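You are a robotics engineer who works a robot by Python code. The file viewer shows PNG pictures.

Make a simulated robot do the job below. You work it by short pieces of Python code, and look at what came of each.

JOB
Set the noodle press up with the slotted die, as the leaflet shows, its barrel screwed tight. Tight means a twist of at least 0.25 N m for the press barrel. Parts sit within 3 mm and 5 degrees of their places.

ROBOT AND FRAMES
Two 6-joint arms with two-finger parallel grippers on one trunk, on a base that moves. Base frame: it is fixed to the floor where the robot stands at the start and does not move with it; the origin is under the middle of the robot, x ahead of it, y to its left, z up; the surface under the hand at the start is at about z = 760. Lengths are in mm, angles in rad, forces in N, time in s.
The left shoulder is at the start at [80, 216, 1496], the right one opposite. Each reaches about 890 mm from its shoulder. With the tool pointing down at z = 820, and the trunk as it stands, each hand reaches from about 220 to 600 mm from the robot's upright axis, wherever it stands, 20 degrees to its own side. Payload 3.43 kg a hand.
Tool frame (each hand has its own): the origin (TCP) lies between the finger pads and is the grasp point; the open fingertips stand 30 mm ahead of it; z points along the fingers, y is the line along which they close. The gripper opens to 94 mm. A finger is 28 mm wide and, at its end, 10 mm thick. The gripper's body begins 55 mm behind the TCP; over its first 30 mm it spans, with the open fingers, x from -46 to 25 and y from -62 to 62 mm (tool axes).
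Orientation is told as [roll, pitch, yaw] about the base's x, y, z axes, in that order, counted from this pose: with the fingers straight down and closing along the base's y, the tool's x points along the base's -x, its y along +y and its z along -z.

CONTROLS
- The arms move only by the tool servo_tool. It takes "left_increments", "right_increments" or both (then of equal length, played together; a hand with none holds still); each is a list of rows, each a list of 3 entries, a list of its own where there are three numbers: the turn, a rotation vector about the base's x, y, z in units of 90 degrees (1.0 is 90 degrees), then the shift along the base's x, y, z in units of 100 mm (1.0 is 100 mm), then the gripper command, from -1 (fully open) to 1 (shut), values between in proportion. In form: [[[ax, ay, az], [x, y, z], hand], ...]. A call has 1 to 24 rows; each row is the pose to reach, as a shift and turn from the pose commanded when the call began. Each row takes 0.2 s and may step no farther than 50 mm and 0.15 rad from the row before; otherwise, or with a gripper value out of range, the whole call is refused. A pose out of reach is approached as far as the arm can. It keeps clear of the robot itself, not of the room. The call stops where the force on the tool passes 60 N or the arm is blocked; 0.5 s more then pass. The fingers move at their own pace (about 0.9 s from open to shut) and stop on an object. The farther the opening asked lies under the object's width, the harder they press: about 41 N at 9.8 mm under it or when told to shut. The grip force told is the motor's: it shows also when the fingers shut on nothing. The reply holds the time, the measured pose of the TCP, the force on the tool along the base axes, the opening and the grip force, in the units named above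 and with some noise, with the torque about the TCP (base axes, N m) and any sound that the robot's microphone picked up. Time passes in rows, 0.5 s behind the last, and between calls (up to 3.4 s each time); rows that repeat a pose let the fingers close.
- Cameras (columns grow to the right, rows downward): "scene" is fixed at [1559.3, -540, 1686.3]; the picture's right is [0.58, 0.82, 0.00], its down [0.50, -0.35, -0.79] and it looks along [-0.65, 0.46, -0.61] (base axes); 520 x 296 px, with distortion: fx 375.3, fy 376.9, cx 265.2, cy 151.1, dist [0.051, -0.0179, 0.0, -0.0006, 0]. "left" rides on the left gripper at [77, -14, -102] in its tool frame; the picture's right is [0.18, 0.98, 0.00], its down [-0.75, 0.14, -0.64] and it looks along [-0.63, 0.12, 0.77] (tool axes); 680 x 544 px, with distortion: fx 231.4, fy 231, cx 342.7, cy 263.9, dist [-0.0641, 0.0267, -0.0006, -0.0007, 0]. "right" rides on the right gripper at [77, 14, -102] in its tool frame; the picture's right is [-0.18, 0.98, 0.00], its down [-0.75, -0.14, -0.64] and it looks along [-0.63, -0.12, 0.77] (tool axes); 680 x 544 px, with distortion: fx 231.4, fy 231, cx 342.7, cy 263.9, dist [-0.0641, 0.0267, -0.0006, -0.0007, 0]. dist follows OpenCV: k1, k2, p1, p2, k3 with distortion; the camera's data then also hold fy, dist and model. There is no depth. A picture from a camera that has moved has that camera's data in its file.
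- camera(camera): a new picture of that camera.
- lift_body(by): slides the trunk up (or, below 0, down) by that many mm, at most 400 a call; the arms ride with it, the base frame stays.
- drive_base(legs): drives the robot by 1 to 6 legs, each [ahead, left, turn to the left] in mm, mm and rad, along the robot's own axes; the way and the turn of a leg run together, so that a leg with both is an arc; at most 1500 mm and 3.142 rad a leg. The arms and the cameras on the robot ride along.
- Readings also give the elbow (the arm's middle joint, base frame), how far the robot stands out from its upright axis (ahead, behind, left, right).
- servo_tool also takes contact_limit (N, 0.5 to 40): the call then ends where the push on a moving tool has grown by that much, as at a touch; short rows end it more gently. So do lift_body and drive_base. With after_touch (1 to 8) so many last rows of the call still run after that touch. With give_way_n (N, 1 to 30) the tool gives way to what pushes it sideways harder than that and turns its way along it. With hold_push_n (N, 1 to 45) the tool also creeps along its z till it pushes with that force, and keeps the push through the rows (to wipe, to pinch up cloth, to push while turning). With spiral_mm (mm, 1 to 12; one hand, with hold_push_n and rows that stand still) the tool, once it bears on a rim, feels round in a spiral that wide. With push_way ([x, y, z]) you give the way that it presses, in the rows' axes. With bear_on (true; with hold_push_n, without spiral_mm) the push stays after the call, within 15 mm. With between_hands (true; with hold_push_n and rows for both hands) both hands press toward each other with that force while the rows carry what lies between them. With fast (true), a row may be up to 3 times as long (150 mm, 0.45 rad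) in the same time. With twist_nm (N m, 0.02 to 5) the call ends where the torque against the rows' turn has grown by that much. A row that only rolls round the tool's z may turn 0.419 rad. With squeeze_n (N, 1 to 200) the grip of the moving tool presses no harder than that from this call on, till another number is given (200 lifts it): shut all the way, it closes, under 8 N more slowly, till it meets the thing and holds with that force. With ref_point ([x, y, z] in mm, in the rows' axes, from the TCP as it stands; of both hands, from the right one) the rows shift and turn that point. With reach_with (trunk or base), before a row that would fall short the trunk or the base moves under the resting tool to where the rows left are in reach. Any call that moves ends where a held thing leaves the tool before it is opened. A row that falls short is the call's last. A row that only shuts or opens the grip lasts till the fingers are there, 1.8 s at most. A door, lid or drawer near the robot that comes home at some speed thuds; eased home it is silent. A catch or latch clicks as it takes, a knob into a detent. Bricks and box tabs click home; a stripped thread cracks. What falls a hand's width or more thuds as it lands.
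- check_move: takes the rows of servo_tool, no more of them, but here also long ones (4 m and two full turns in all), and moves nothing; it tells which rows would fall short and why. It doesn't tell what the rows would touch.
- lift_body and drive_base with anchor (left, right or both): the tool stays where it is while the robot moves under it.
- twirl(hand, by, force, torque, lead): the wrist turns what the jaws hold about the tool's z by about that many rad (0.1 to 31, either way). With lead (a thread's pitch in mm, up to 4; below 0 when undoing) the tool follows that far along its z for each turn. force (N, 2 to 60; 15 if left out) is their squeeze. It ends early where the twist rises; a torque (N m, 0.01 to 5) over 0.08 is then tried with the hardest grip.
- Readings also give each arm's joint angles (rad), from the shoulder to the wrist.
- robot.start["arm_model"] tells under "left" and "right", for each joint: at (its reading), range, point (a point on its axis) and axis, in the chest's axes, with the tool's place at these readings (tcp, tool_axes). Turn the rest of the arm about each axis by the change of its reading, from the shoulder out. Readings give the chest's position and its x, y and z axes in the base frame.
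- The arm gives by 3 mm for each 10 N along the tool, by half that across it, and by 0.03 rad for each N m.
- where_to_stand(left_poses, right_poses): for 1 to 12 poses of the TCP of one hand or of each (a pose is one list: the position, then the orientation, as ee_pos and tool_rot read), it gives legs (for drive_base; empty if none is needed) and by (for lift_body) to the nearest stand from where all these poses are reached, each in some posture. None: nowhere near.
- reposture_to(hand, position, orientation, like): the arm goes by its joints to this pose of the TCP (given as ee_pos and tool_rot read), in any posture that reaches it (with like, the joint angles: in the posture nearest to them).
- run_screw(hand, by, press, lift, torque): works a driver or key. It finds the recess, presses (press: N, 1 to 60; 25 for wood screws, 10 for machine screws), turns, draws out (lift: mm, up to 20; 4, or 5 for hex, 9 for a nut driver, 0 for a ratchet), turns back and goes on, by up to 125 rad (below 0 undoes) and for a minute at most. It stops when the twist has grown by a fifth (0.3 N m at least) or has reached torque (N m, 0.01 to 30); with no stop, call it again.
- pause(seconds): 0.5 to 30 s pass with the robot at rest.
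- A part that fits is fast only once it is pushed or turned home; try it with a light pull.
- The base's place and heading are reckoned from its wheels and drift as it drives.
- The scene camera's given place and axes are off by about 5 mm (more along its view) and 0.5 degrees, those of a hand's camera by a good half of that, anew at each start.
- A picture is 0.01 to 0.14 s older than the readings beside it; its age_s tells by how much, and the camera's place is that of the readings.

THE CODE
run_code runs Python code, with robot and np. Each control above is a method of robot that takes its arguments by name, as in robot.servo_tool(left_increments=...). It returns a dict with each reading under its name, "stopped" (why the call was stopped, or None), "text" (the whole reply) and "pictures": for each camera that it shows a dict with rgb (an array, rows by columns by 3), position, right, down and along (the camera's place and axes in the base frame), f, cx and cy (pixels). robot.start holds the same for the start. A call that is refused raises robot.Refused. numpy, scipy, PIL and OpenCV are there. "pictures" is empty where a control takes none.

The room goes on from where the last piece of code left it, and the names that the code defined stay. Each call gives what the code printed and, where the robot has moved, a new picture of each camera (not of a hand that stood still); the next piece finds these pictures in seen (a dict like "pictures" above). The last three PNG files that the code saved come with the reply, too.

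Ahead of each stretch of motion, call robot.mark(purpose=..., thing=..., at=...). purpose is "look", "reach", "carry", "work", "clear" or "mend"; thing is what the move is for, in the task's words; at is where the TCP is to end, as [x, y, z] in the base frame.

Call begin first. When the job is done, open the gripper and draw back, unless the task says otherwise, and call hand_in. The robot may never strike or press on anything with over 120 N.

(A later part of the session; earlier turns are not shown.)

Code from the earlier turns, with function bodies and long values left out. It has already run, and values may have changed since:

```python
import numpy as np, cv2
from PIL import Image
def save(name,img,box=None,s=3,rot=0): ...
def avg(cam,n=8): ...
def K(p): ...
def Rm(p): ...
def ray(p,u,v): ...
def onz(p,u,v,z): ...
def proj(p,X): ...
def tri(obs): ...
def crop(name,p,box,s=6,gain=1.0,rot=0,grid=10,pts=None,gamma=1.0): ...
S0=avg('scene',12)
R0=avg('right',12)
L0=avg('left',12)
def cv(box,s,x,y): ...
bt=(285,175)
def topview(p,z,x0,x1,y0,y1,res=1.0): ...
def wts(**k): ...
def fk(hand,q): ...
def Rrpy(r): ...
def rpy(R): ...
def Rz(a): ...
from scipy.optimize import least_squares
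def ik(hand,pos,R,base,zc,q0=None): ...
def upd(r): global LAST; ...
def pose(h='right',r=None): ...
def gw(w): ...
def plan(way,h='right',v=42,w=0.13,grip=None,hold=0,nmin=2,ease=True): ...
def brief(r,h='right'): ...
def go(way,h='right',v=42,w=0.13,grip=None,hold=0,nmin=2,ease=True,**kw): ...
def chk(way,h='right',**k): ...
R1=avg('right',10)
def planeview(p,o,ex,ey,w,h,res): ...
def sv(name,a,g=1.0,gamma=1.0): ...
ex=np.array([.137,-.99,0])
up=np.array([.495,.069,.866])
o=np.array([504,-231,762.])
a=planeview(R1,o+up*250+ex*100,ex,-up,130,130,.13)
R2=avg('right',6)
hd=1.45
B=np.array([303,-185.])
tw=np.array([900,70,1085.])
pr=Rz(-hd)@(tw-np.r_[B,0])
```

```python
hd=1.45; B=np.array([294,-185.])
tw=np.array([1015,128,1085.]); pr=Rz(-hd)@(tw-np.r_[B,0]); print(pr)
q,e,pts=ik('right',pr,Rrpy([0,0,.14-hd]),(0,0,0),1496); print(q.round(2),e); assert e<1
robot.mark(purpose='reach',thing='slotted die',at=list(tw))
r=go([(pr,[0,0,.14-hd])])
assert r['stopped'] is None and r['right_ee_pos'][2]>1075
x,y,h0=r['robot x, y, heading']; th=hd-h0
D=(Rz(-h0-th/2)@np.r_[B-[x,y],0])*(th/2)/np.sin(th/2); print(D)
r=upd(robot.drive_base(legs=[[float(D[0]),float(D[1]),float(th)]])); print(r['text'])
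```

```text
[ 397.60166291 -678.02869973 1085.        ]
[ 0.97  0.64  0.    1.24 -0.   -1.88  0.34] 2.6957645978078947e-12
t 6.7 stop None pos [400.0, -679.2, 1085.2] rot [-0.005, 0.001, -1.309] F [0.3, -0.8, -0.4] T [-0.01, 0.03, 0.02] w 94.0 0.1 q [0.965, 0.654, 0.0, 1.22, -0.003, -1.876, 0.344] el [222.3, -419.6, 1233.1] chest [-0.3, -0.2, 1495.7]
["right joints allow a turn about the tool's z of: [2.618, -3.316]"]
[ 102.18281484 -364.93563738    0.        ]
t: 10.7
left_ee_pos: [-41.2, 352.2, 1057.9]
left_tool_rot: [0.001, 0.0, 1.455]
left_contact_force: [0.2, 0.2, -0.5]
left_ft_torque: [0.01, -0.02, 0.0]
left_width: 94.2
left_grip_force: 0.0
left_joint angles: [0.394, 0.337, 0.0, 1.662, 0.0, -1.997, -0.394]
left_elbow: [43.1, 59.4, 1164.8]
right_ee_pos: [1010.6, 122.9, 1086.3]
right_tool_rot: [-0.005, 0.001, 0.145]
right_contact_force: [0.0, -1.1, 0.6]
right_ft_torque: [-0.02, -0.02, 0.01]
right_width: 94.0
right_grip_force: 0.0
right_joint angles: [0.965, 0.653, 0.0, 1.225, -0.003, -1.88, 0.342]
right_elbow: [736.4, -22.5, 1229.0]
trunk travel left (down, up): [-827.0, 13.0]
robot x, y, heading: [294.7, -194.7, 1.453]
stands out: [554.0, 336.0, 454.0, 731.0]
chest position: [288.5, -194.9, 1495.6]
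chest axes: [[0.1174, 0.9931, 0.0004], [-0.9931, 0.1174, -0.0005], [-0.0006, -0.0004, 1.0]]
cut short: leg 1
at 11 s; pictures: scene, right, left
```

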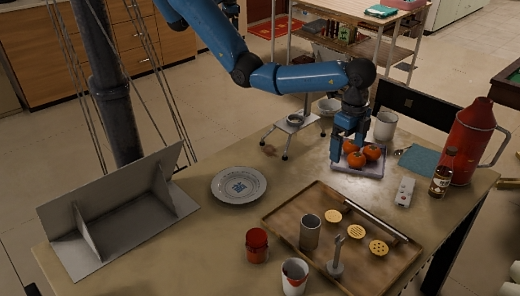

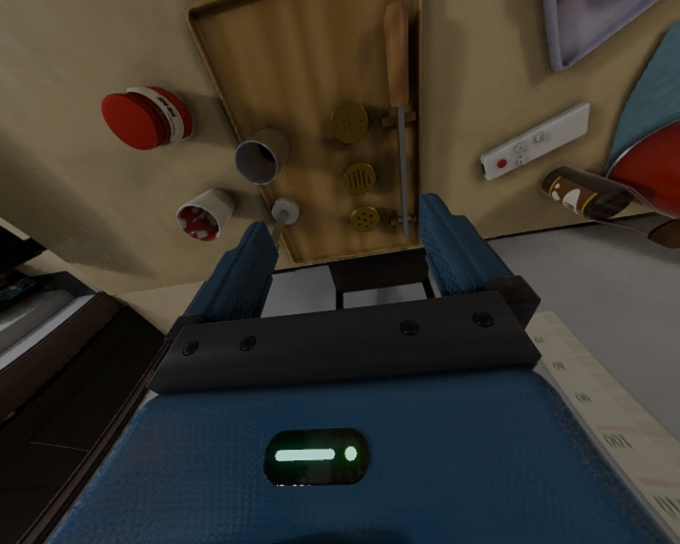

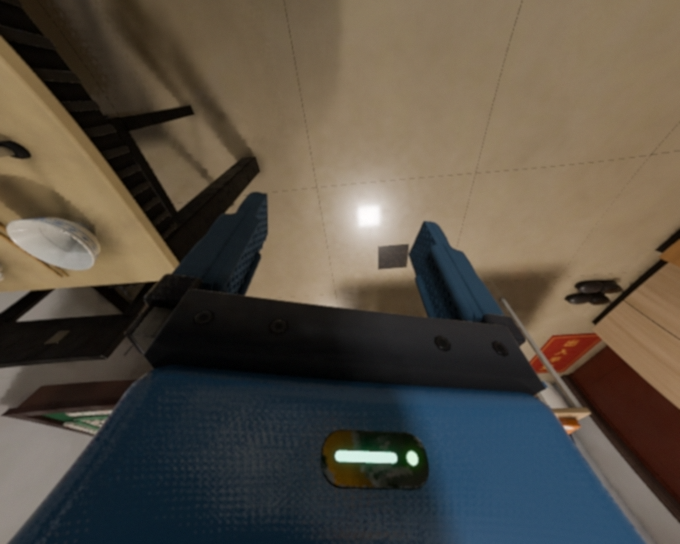

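```python
print(r['stopped'],[k for k in r if not k.startswith(('left','right'))])
R3=avg('right',10); S1=avg('scene',8)
print(robot.camera(camera='scene')['text'])
crop('a.png',R3,(220,0,440,270),5,1.9,gamma=.8)
crop('b.png',S1,(0,0,400,220),4,1.5,gamma=.8,grid=20)
d=np.abs(S1['rgb']-S0['rgb']).max(2); sv('c.png',cv2.resize(d,None,fx=2,fy=2),5)
```

```text
None ['stopped', 'text', 't', 'trunk travel left (down, up)', 'robot x, y, heading', 'stands out', 'chest position', 'chest axes', 'cut short', 'pictures']
taken
at 11 s; pictures: a.png, b.png, c.png
```

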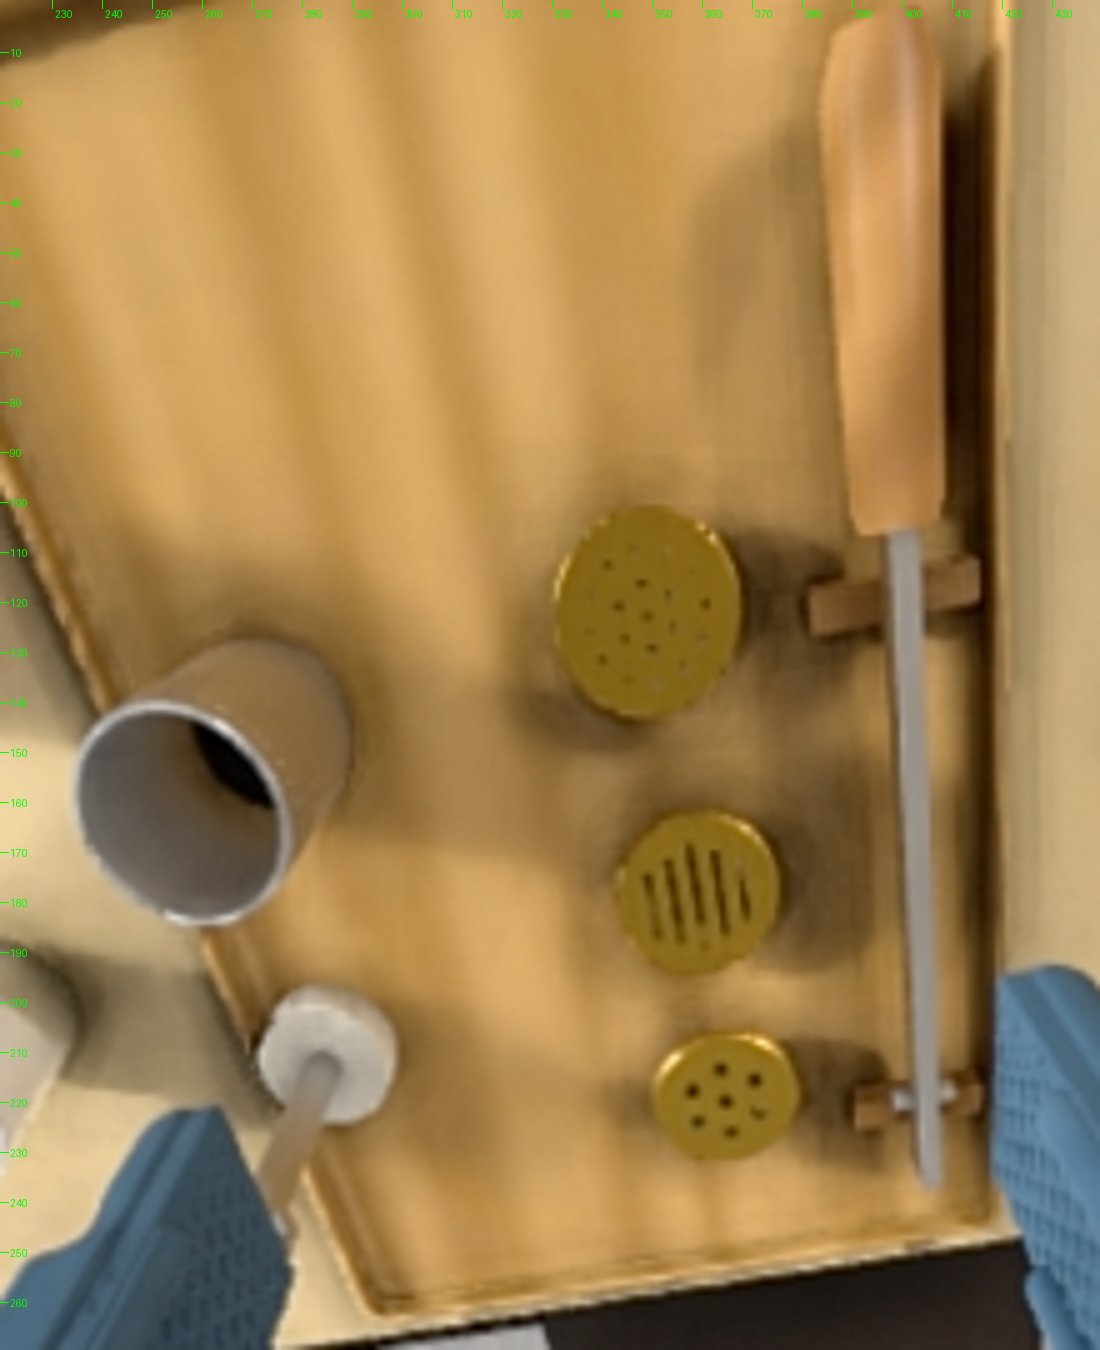

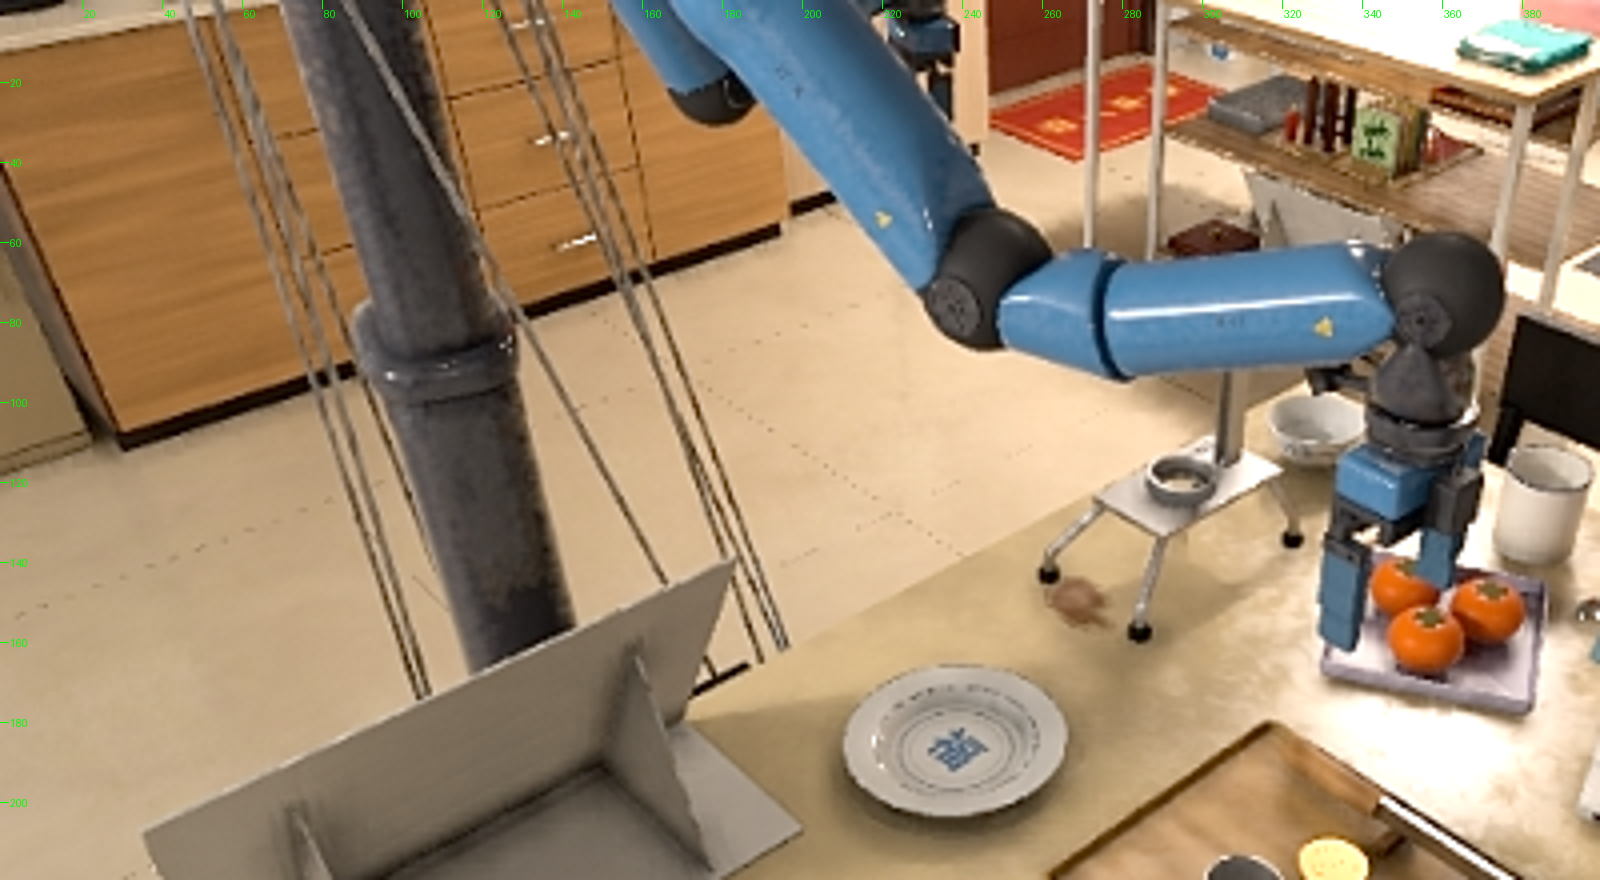

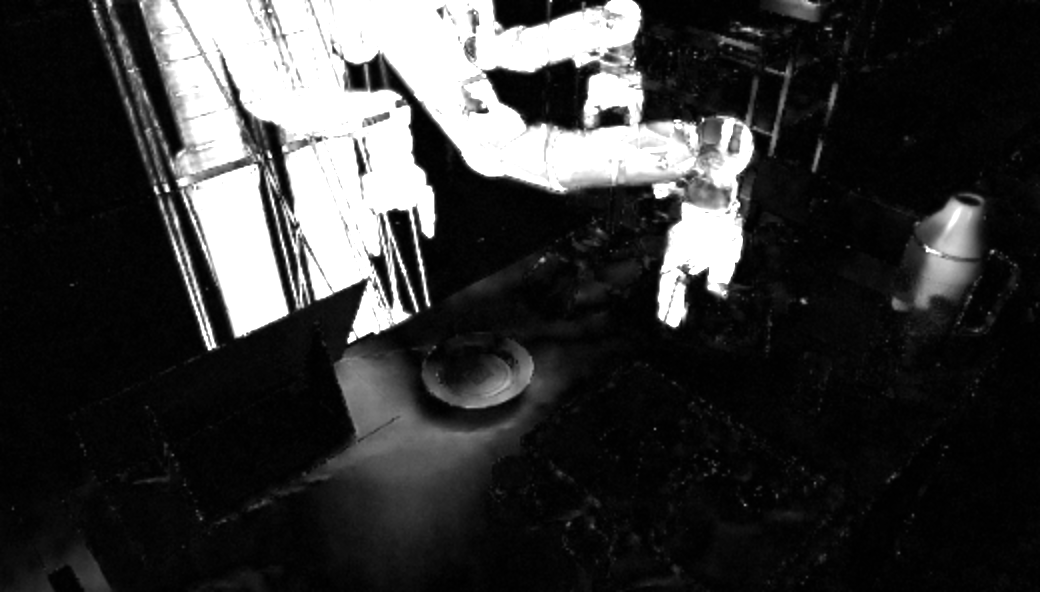

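```python
br=(220,0)
for nm,a,s in [('die fine',(648,612),(436,370)),('die slot',(698,893),(643,509)),('die hole',(726,1099),(845,652)),('barrel top',(183,815),(233,418)),('plunger rod base',(322,1070),(451,828)),('lever steel start',(903,533),(545,225)),('lever tip',(930,1182),(1100,585)),('tray corner',(995,1228),(1240,650))]:
    X,e=tri([(R3,*cv(br,5,*a)),(S0,*cv(bt,9,*s))]); print(nm,X.round(1),e)
p,R=pose()
tips=[p+R@np.array([x,y,30]) for x in (-14,14) for y in (-57,-47,47,57)]
crop('a.png',S1,(315,100,385,175),14,1.6,pts=proj(S1,tips))
crop('b.png',R3,(170,170,560,340),4,1.8,pts=proj(R3,tips),grid=20)
```

```text
die fine [989.  133.9 766.4] [array([-0.2, -0.2]), array([0.1, 0. ])]
die slot [1079.   148.8  767.3] [array([-0.8, -0.7]), array([ 0.6, -0.1])]
die hole [1161.9  159.1  769.7] [array([-1.3, -1. ]), array([ 1.1, -0.3])]
barrel top [1020.7    1.4  853.6] [array([-0.3, -0.3]), array([0.2, 0. ])]
plunger rod base [ 1.140e+03 -6.000e-01  7.748e+02] [array([-1.1, -0.9]), array([1., 0.])]
lever steel start [968.  209.  780.4] [array([-0.8, -0.8]), array([ 0.5, -0. ])]
lever tip [1196.4  242.9  781.8] [array([-1.7, -1.3]), array([ 1.4, -0.6])]
tray corner [1232.9  278.7  762.6] [array([-2.6, -1.8]), array([ 2.2, -1.1])]
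at 11 s; pictures: a.png, b.png
```

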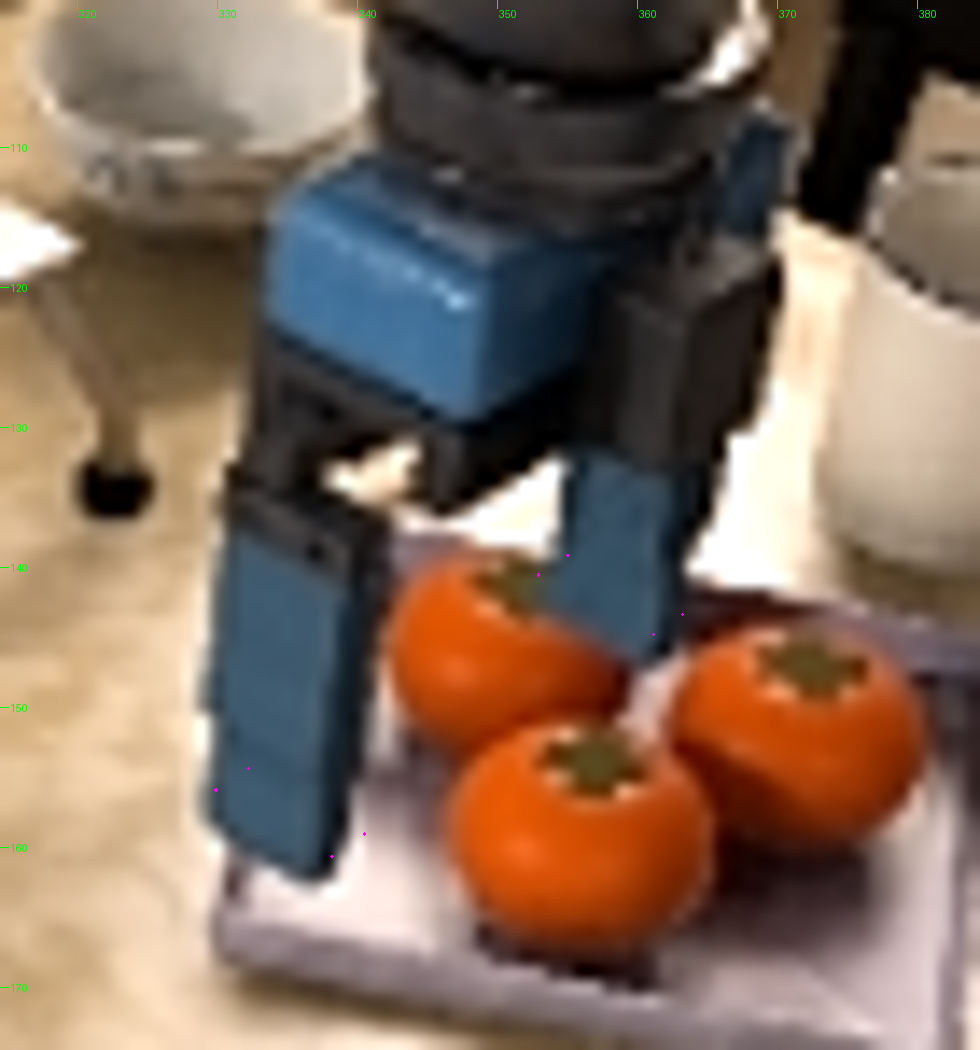

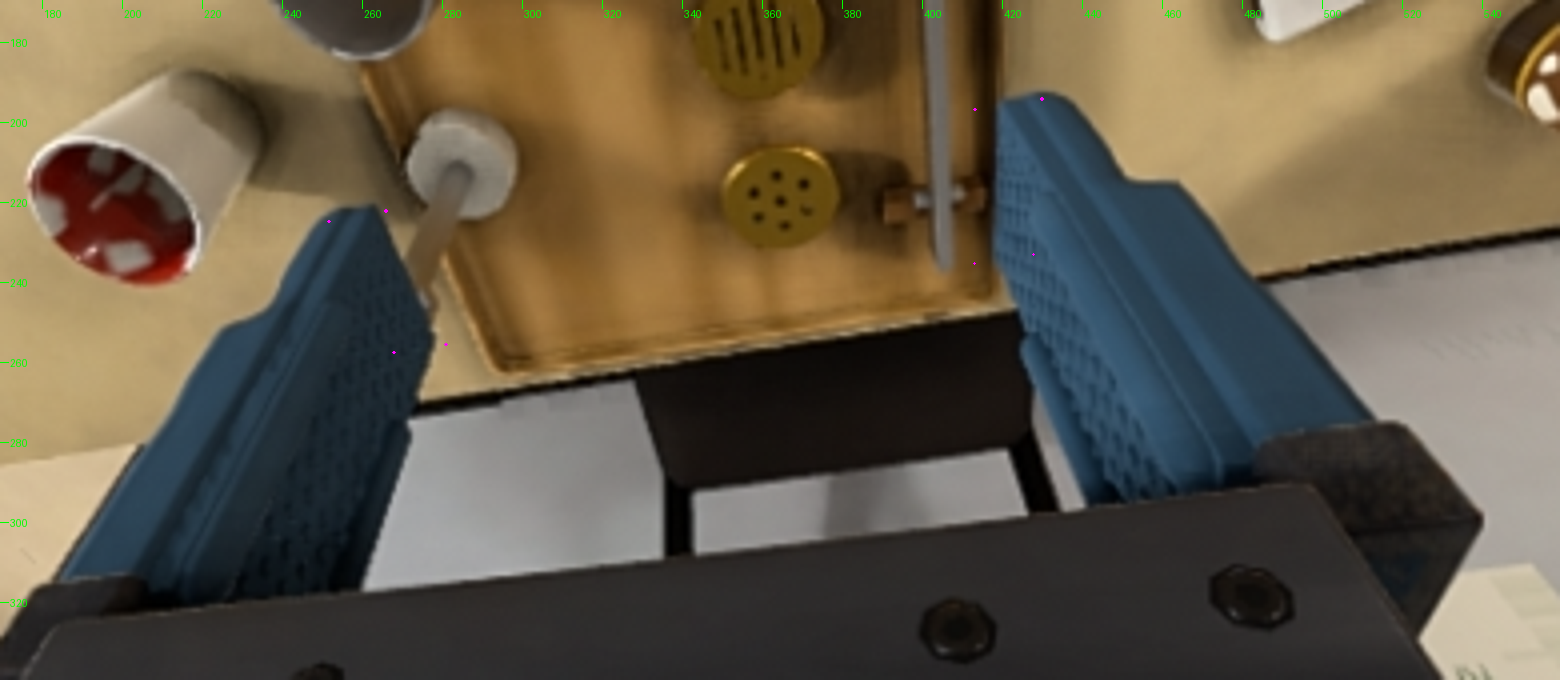

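```python
robot.mark(purpose='reach',thing='slotted die',at=[1079,149,895])
chk([([1076,147,1086],[0,0,.14])])
r=go([([1076,147,1086],[0,0,.14])],grip=gw(76))
assert r['stopped'] is None
R4=avg('right',4)
r=upd(robot.lift_body(by=-195)); brief(r)
R5=avg('right',10); S2=avg('scene',6)
crop('a.png',R5,(180,0,520,300),4.5,1.9,gamma=.8,grid=20)
crop('b.png',S2,(285,150,425,296),8,1.5)
```

```text
4 every row is in reach
t 12.0 stop None pos [1075.7, 148.1, 1084.5] rot [0.002, 0.0, 0.145] F [0.4, 0.4, 0.0] T [-0.03, -0.03, -0.02] w 75.9 0.1 q [0.981, 0.929, 0.0, 0.7, 0.002, -1.63, 0.326] el [793.5, 3.9, 1310.9] chest [289.1, -193.4, 1494.7]
["right joints allow a turn about the tool's z of: [2.618, -3.316]"]
t 15.0 stop None pos [1075.5, 147.2, 889.2] rot [0.002, 0.0, 0.145] F [-0.7, 0.7, 0.7] T [-0.01, 0.01, 0.02] w 75.9 0.0 q [0.983, 0.929, 0.0, 0.703, 0.002, -1.63, 0.326] el [789.1, 1.9, 1113.4] chest [289.6, -194.0, 1300.4]
at 15 s; pictures: scene, right, left, a.png, b.png
```

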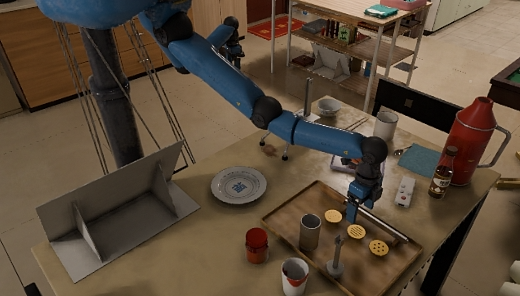

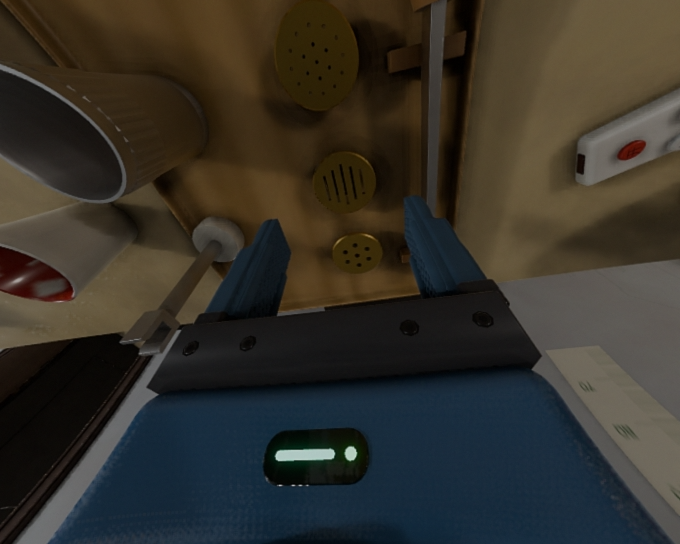

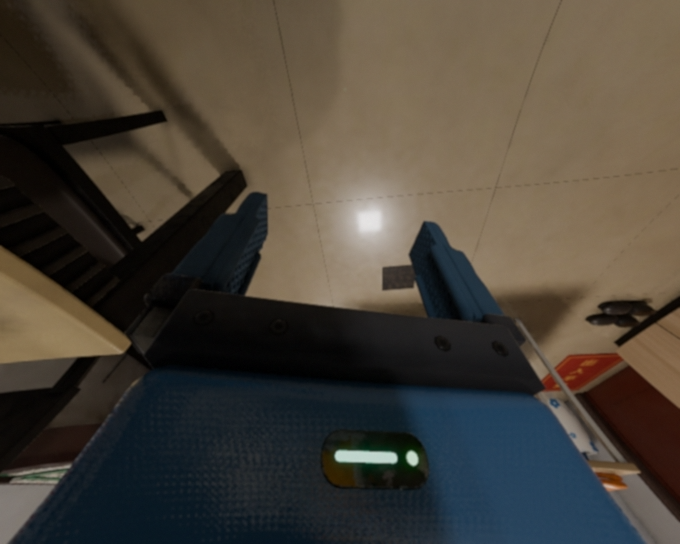

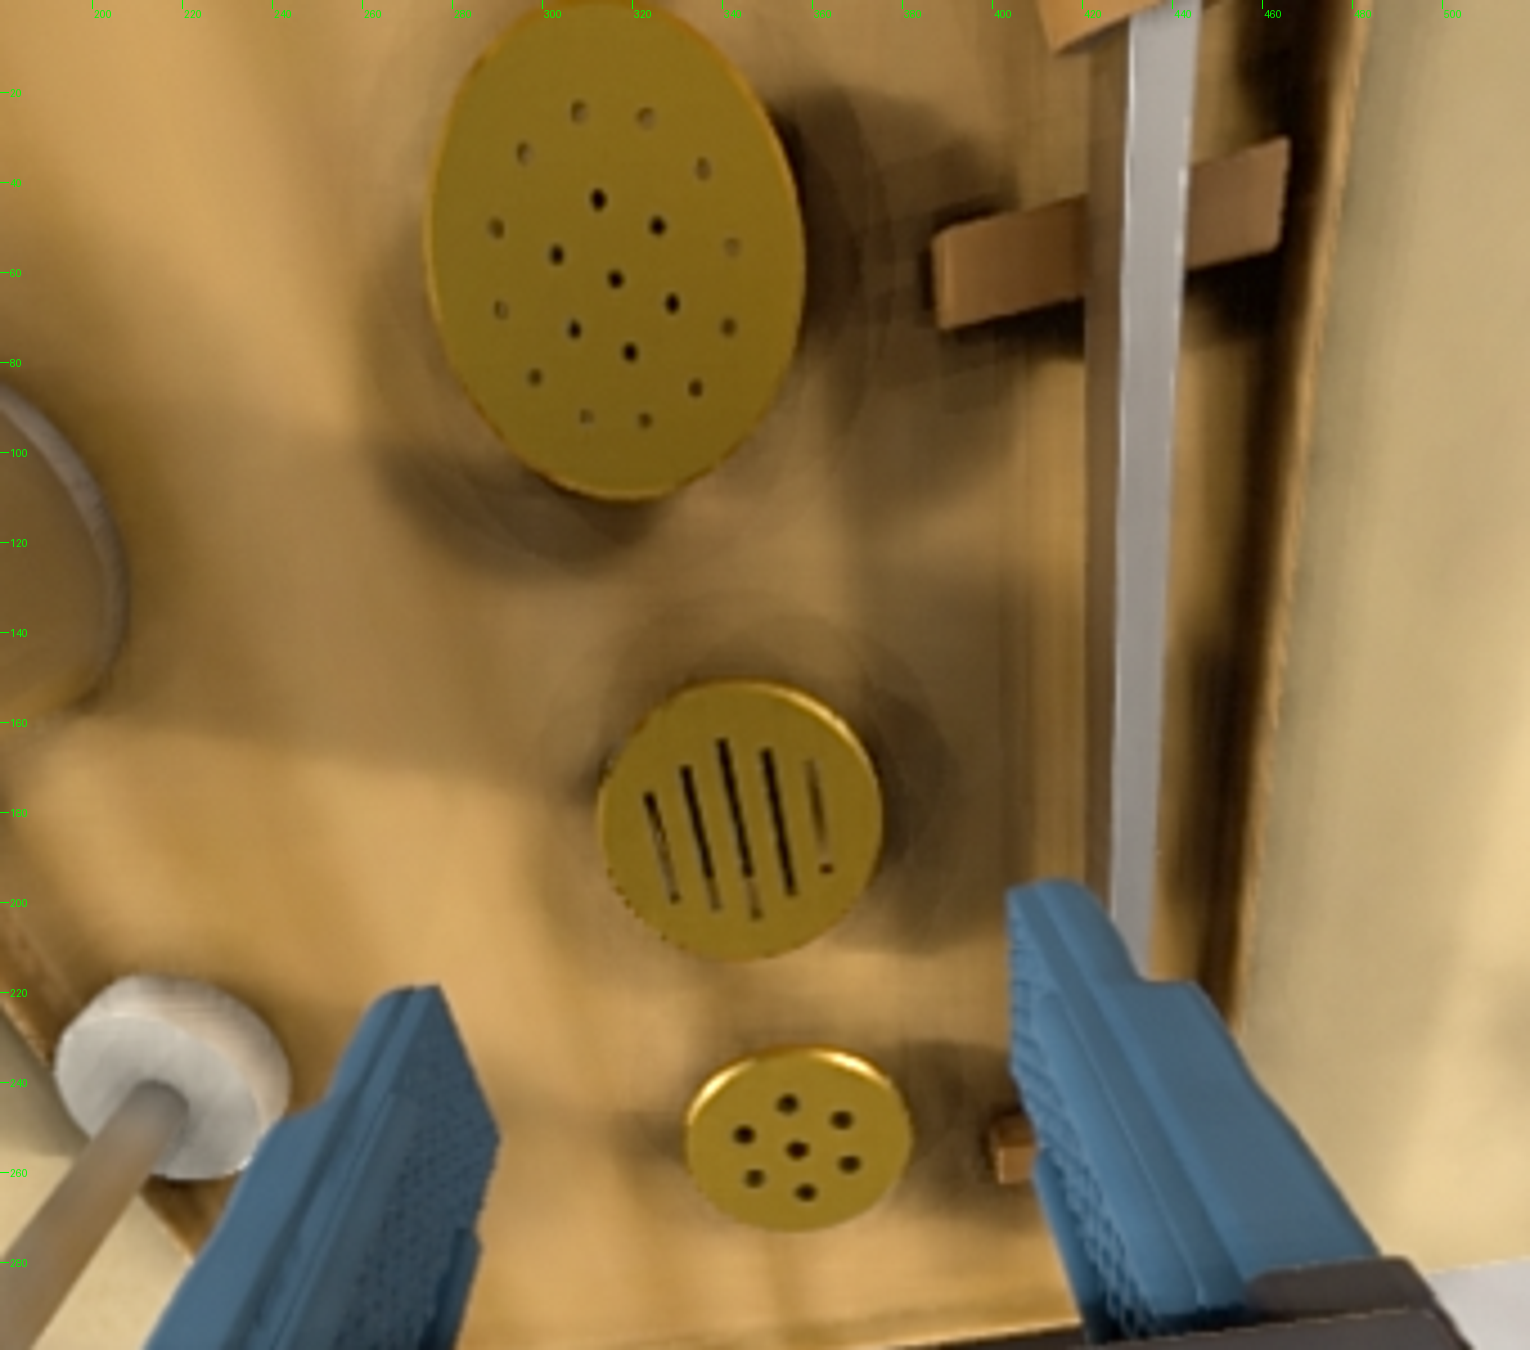

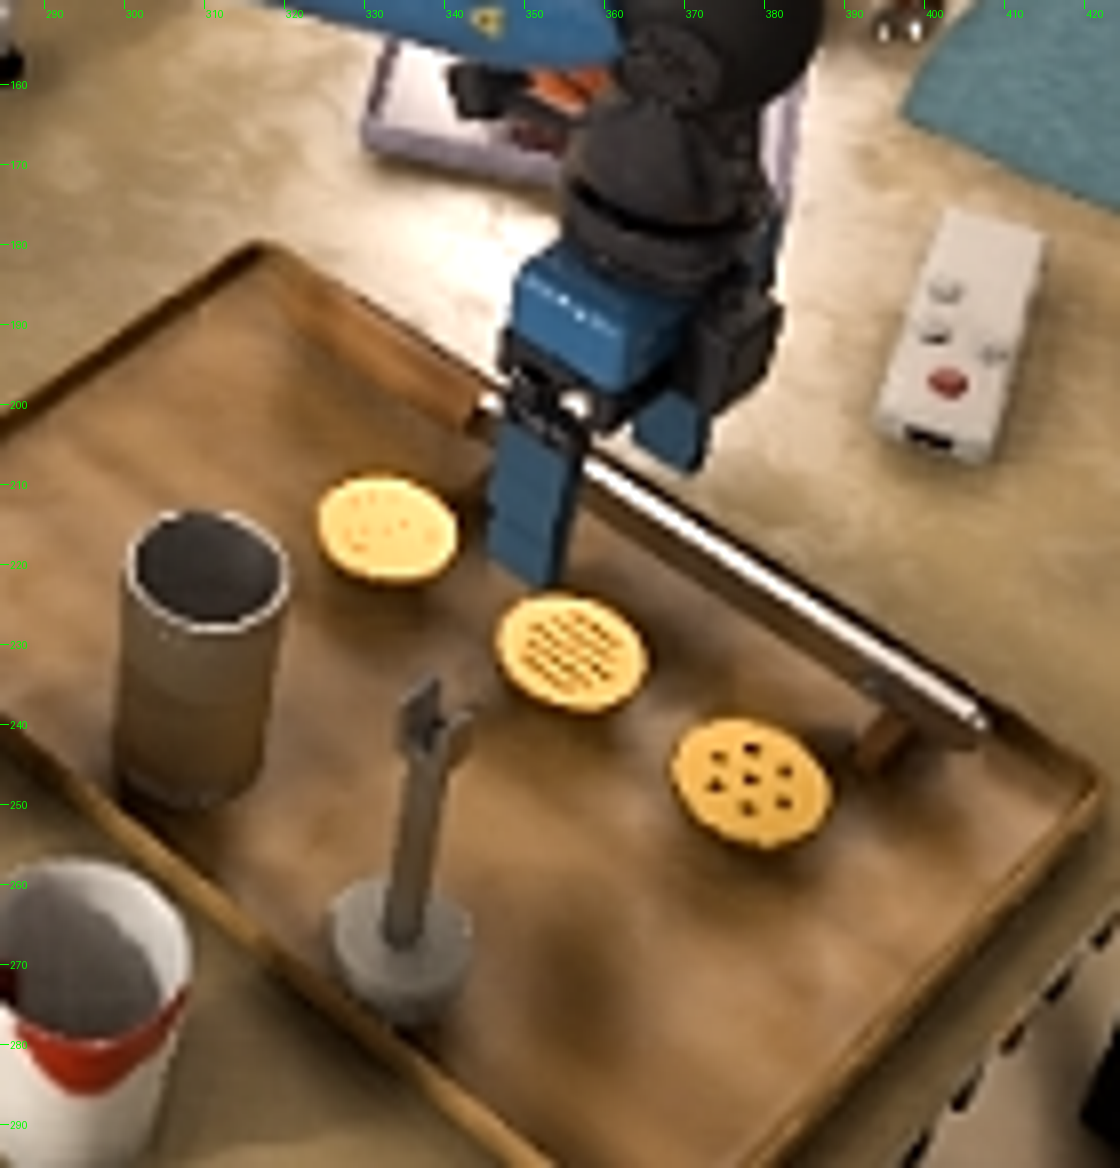

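```python
ps=[robot.camera(camera='right')['pictures']['right'] for i in range(6)]
for p in ps: print(p['position'],p['along'],p['right'])
def avg(cam,n=8):
    L=[robot.camera(camera=cam)['pictures'][cam] for i in range(n)]
    p=dict(L[-1]); 
    for k in ('rgb','position','right','down','along'): p[k]=np.mean([np.asarray(q[k],float) for q in L],0)
    return p
R5=avg('right',16)
def dark(p,u,v,rad=2):
    g=p['rgb'][...,:2].mean(2)
    for it in range(3):
        ui,vi=int(round(u)),int(round(v)); w=g[vi-rad:vi+rad+1,ui-rad:ui+rad+1]; w=np.clip(np.percentile(w,70)-w,0,None)**2
        yy,xx=np.mgrid[-rad:rad+1,-rad:rad+1]; u=ui+(w*xx).sum()/w.sum(); v=vi+(w*yy).sum()/w.sum()
    return u,v
b5=(180,0)
feat={'fine c':(615,279),'hole c':(797,1149),'h1':(787,1104),'h2':(841,1119),'h3':(849,1164),'h4':(806,1191),'h5':(754,1178),'h6':(743,1135),'f1':(598,199),'f4':(630,352)}
f3={'fine c':(647,616),'hole c':(726,1101),'h1':(720,1070),'h2':(754,1080),'h3':(758,1113),'h4':(731,1132),'h5':(698,1121),'h6':(692,1091),'f1':(641,583),'f4':(652,648)}
OBS={}
for k in feat:
    a=dark(R5,*cv(b5,4.5,*feat[k]),3); b=dark(R3,*cv(br,5,*f3[k]),2 if k[0]=='h' else 1)
    X,e=tri([(R5,*a),(R3,*b)]); c=proj(R4,X)[0]; c=dark(R4,*c,2 if k[0]=='h' else 1)
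    X2,e2=tri([(R5,*a),(R3,*b),(R4,*c)]); print(k,X.round(1),e,X2.round(1),e2)
    OBS[k]=[(R5,*a),(R3,*b),(R4,*c)]
crop('a.png',R4,(220,0,440,270),5,1.9,gamma=.8)
crop('b.png',R5,(100,190,280,380),7,2.2,gamma=.8)
```

```text
[997.1 150.8 991.8] [ 0.641  -0.0243 -0.7672] [0.0404 0.9992 0.0021]
[997.1 150.8 991.8] [ 0.641  -0.0243 -0.7672] [0.0404 0.9992 0.0021]
[997.1 150.8 991.8] [ 0.641  -0.0243 -0.7672] [0.0404 0.9992 0.0021]
[997.1 150.8 991.8] [ 0.641  -0.0243 -0.7672] [0.0404 0.9992 0.0021]
[997.1 150.8 991.8] [ 0.641  -0.0243 -0.7672] [0.0404 0.9992 0.0021]
[997.1 150.8 991.8] [ 0.641  -0.0243 -0.7672] [0.0404 0.9992 0.0021]
fine c [988.2 133.6 784.5] [array([ 0.1, -0.1]), array([-0.1,  0. ])] [987.9 133.5 785.7] [array([-0.2, -0.6]), array([-0.1,  0. ]), array([0.2, 0.3])]
hole c [1155.6  160.4  787.5] [array([-0.1, -0. ]), array([0., 0.])] [1154.   160.3  789.7] [array([-0.1,  0.1]), array([ 0.1, -0.1]), array([0. , 0.1])]
h1 [1142.2  158.3  786.5] [array([-0., -0.]), array([0., 0.])] [1140.4  158.1  789.4] [array([-0.1,  0.1]), array([ 0. , -0.2]), array([0. , 0.1])]
h2 [1146.1  171.2  788.5] [array([0., 0.]), array([-0., -0.])] [1145.3  171.   789.8] [array([-0. ,  0.1]), array([-0.1, -0.1]), array([0.1, 0. ])]
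h3 [1164.   173.8  783.2] [array([-0.2, -0. ]), array([0.1, 0. ])] [1158.3  172.5  791.2] [array([-0.6,  0.5]), array([-0.1, -0.5]), array([0.5, 0.2])]
h4 [1169.1  162.7  788.1] [array([0., 0.]), array([-0., -0.])] [1167.6  162.5  790.1] [array([-0. ,  0.1]), array([-0. , -0.1]), array([0.1, 0.1])]
h5 [1164.6  149.6  787. ] [array([-0., -0.]), array([0., 0.])] [1163.   149.5  789.1] [array([-0.1,  0.1]), array([ 0. , -0.1]), array([0. , 0.1])]
h6 [1151.1  147.5  786.5] [array([-0., -0.]), array([0., 0.])] [1148.8  147.5  789.9] [array([-0.1,  0.1]), array([ 0.1, -0.2]), array([-0.1,  0.1])]
f1 [979.1 132.1 784.6] [array([ 0.1, -0.1]), array([-0.1,  0. ])] [979.  132.1 785.2] [array([-0.1, -0.5]), array([-0.1, -0. ]), array([0.1, 0.2])]
f4 [997.1 134.8 783. ] [array([ 0.1, -0.1]), array([-0.1,  0. ])] [996.8 134.9 784.7] [array([ 0. , -0.7]), array([0., 0.]), array([-0. ,  0.3])]
at 15 s; pictures: a.png, b.png
```

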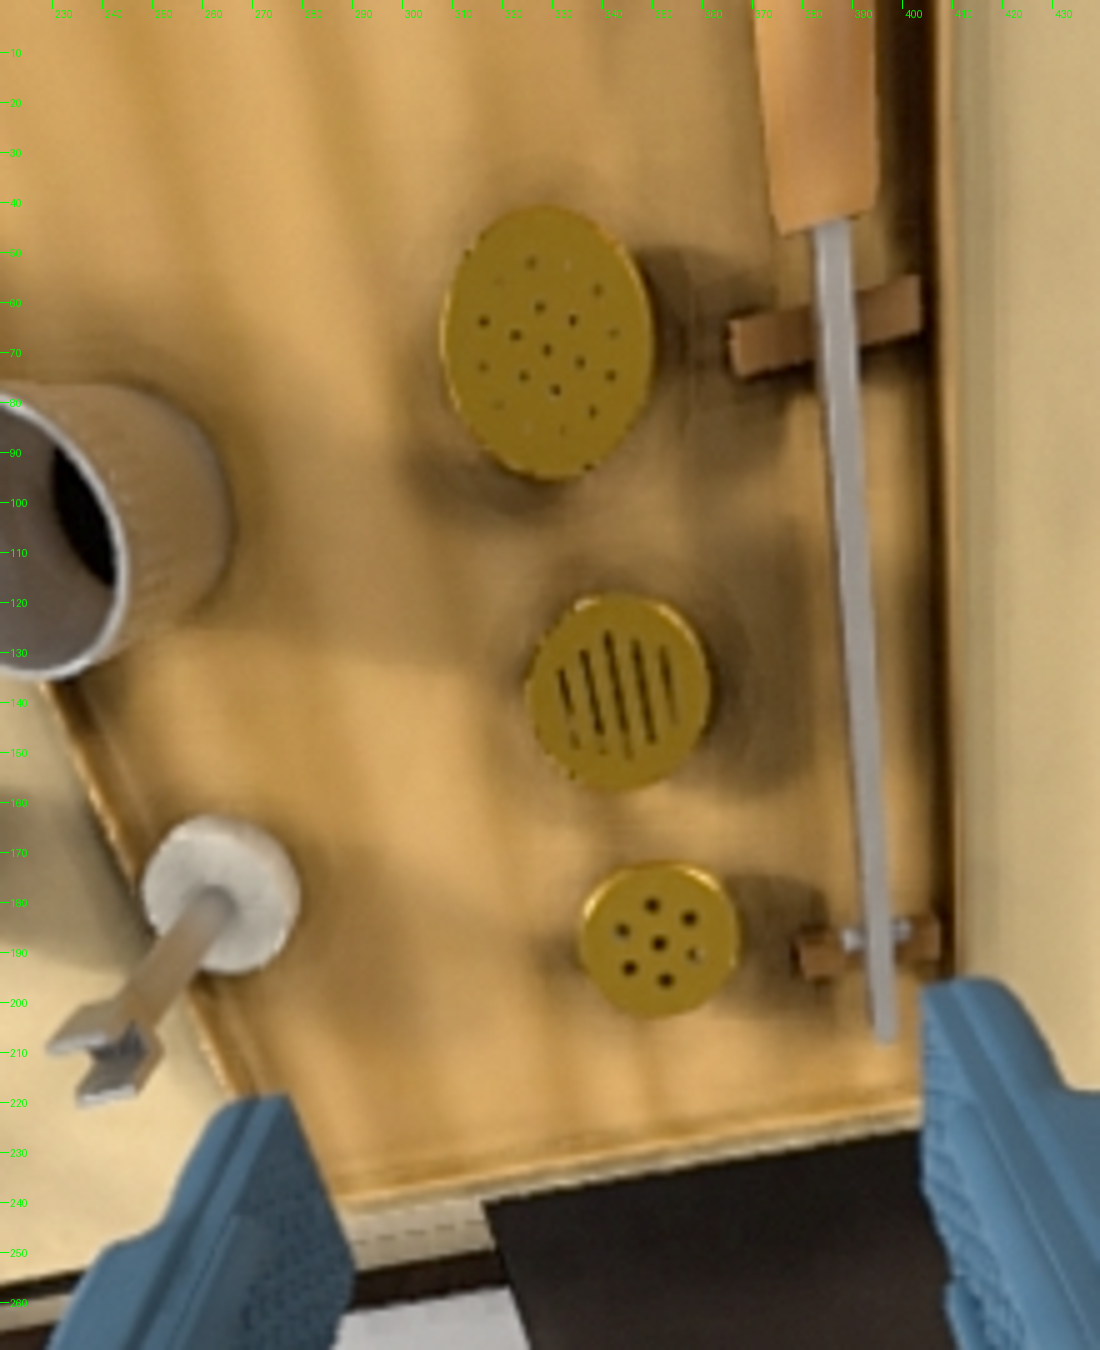

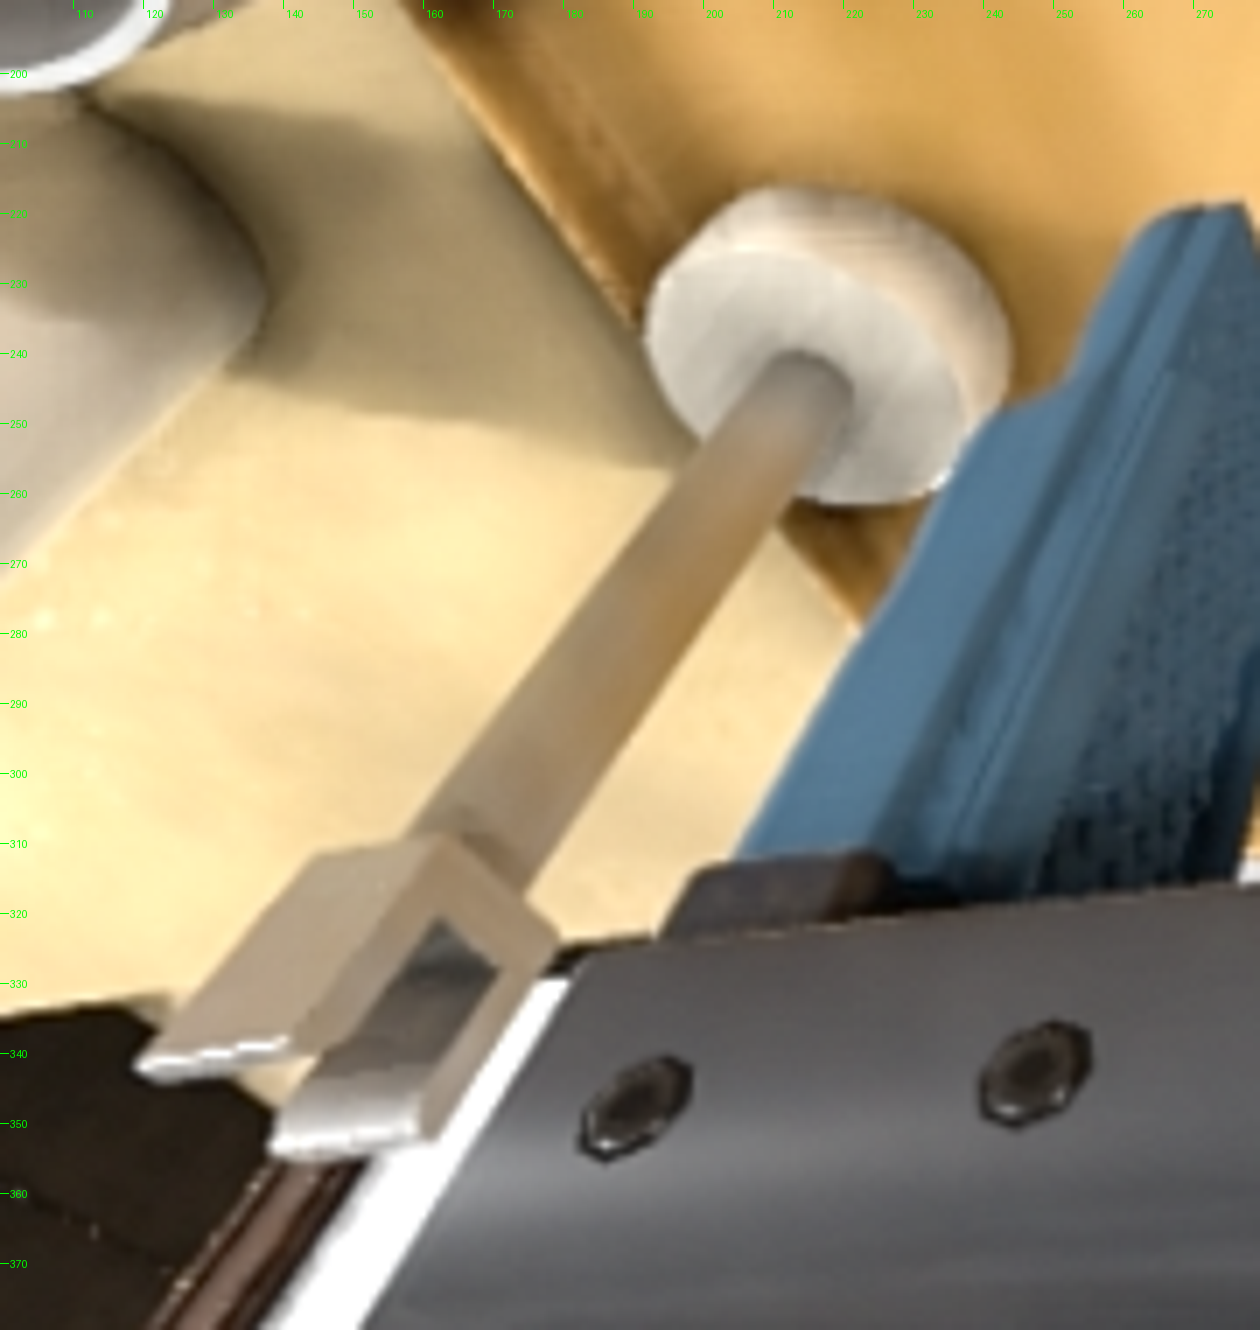

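```python
from scipy.ndimage import map_coordinates, gaussian_filter1d
def samp(p,P,ch=None):
    uv=proj(p,P.reshape(-1,3)); img=p['rgb'].astype(float)
    g=img.mean(2) if ch is None else img@np.array(ch,float)
    return map_coordinates(g,[uv[:,1],uv[:,0]],order=3,mode='nearest').reshape(P.shape[:-1])
def circ_edges(p,c,r,sign=0,angs=None,span=3,ch=None,step=.1):
    angs=np.radians(np.arange(0,360,5) if angs is None else angs); rs=np.arange(r-span,r+span,step)
    P=np.array(c,float)+np.stack([np.cos(angs)[:,None]*rs,np.sin(angs)[:,None]*rs,0*angs[:,None]*rs],-1)
    g=gaussian_filter1d(samp(p,P,ch),2,axis=1,order=1); g=np.abs(g) if sign==0 else g*sign
    i=g.argmax(1); ok=(i>1)&(i<len(rs)-2)
    return P[np.arange(len(angs)),i][ok]
def fitc(E,r=None):
    c0=E.mean(0); x0=[c0[0],c0[1],np.linalg.norm(E-c0,axis=1).mean()]
    s=least_squares(lambda x:np.linalg.norm(E[:,:2]-x[:2],axis=1)-(x[2] if r is None else r),x0,loss='soft_l1',f_scale=.2)
    return s.x,np.median(np.abs(s.fun))
def tv(name,p,z,c,half=50,res=.1,g=1.8,gamma=.8,circles=(),pts=(),yaw=0):
    from PIL import ImageDraw
    ex=Rz(yaw)@np.array([0,-1.,0]); ey=Rz(yaw)@np.array([-1.,0,0]); c=np.array([c[0],c[1],z])
    a=planeview(p,c-half*ex-half*ey,ex,ey,2*half,2*half,res)
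    im=Image.fromarray(np.clip((np.clip(a,0,255)/255)**gamma*g*255,0,255).astype(np.uint8)); d=ImageDraw.Draw(im)
    def px(X): X=np.array([X[0],X[1],z])-c; return ((X@ex+half)/res,(X@ey+half)/res)
    for t in range(-int(half//10)*10,int(half)+1,10):
        u=(t+half)/res; d.line([u,0,u,8],fill=(0,255,0)); d.text((u+2,8),'%g'%(-t),fill=(0,255,0)); d.line([0,u,8,u],fill=(0,255,0)); d.text((10,u-5),'%g'%(-t),fill=(0,255,0))
    for cx,cy,r in circles:
        for a_ in np.linspace(0,6.283,72):
            u,v=px([cx+r*np.cos(a_),cy+r*np.sin(a_)]); d.ellipse([u-1,v-1,u+1,v+1],fill=(255,0,255))
    for X in pts:
        u,v=px(X); d.ellipse([u-1.5,v-1.5,u+1.5,v+1.5],fill=(0,255,255))
    im.save(name)
for p in (R3,R4,R5):
    c=[1073,147,787]
    for it in range(2):
        E=circ_edges(p,c,26.5,-1,ch=[.5,.5,-1.6],span=4); x,e=fitc(E); c=[x[0],x[1],787]
    print(x.round(2),e)
tv('a.png',R5,787,c,40,.08,circles=[x],pts=E)
tv('b.png',L0,860,[562,306],60,.1,g=2)
```

```text
[1075.05  148.07   28.09] 0.7332346365774871
[1075.12  148.63   27.85] 0.33658727610110084
[1074.62  149.47   28.74] 0.47450657194244705
at 15 s; pictures: a.png, b.png
```

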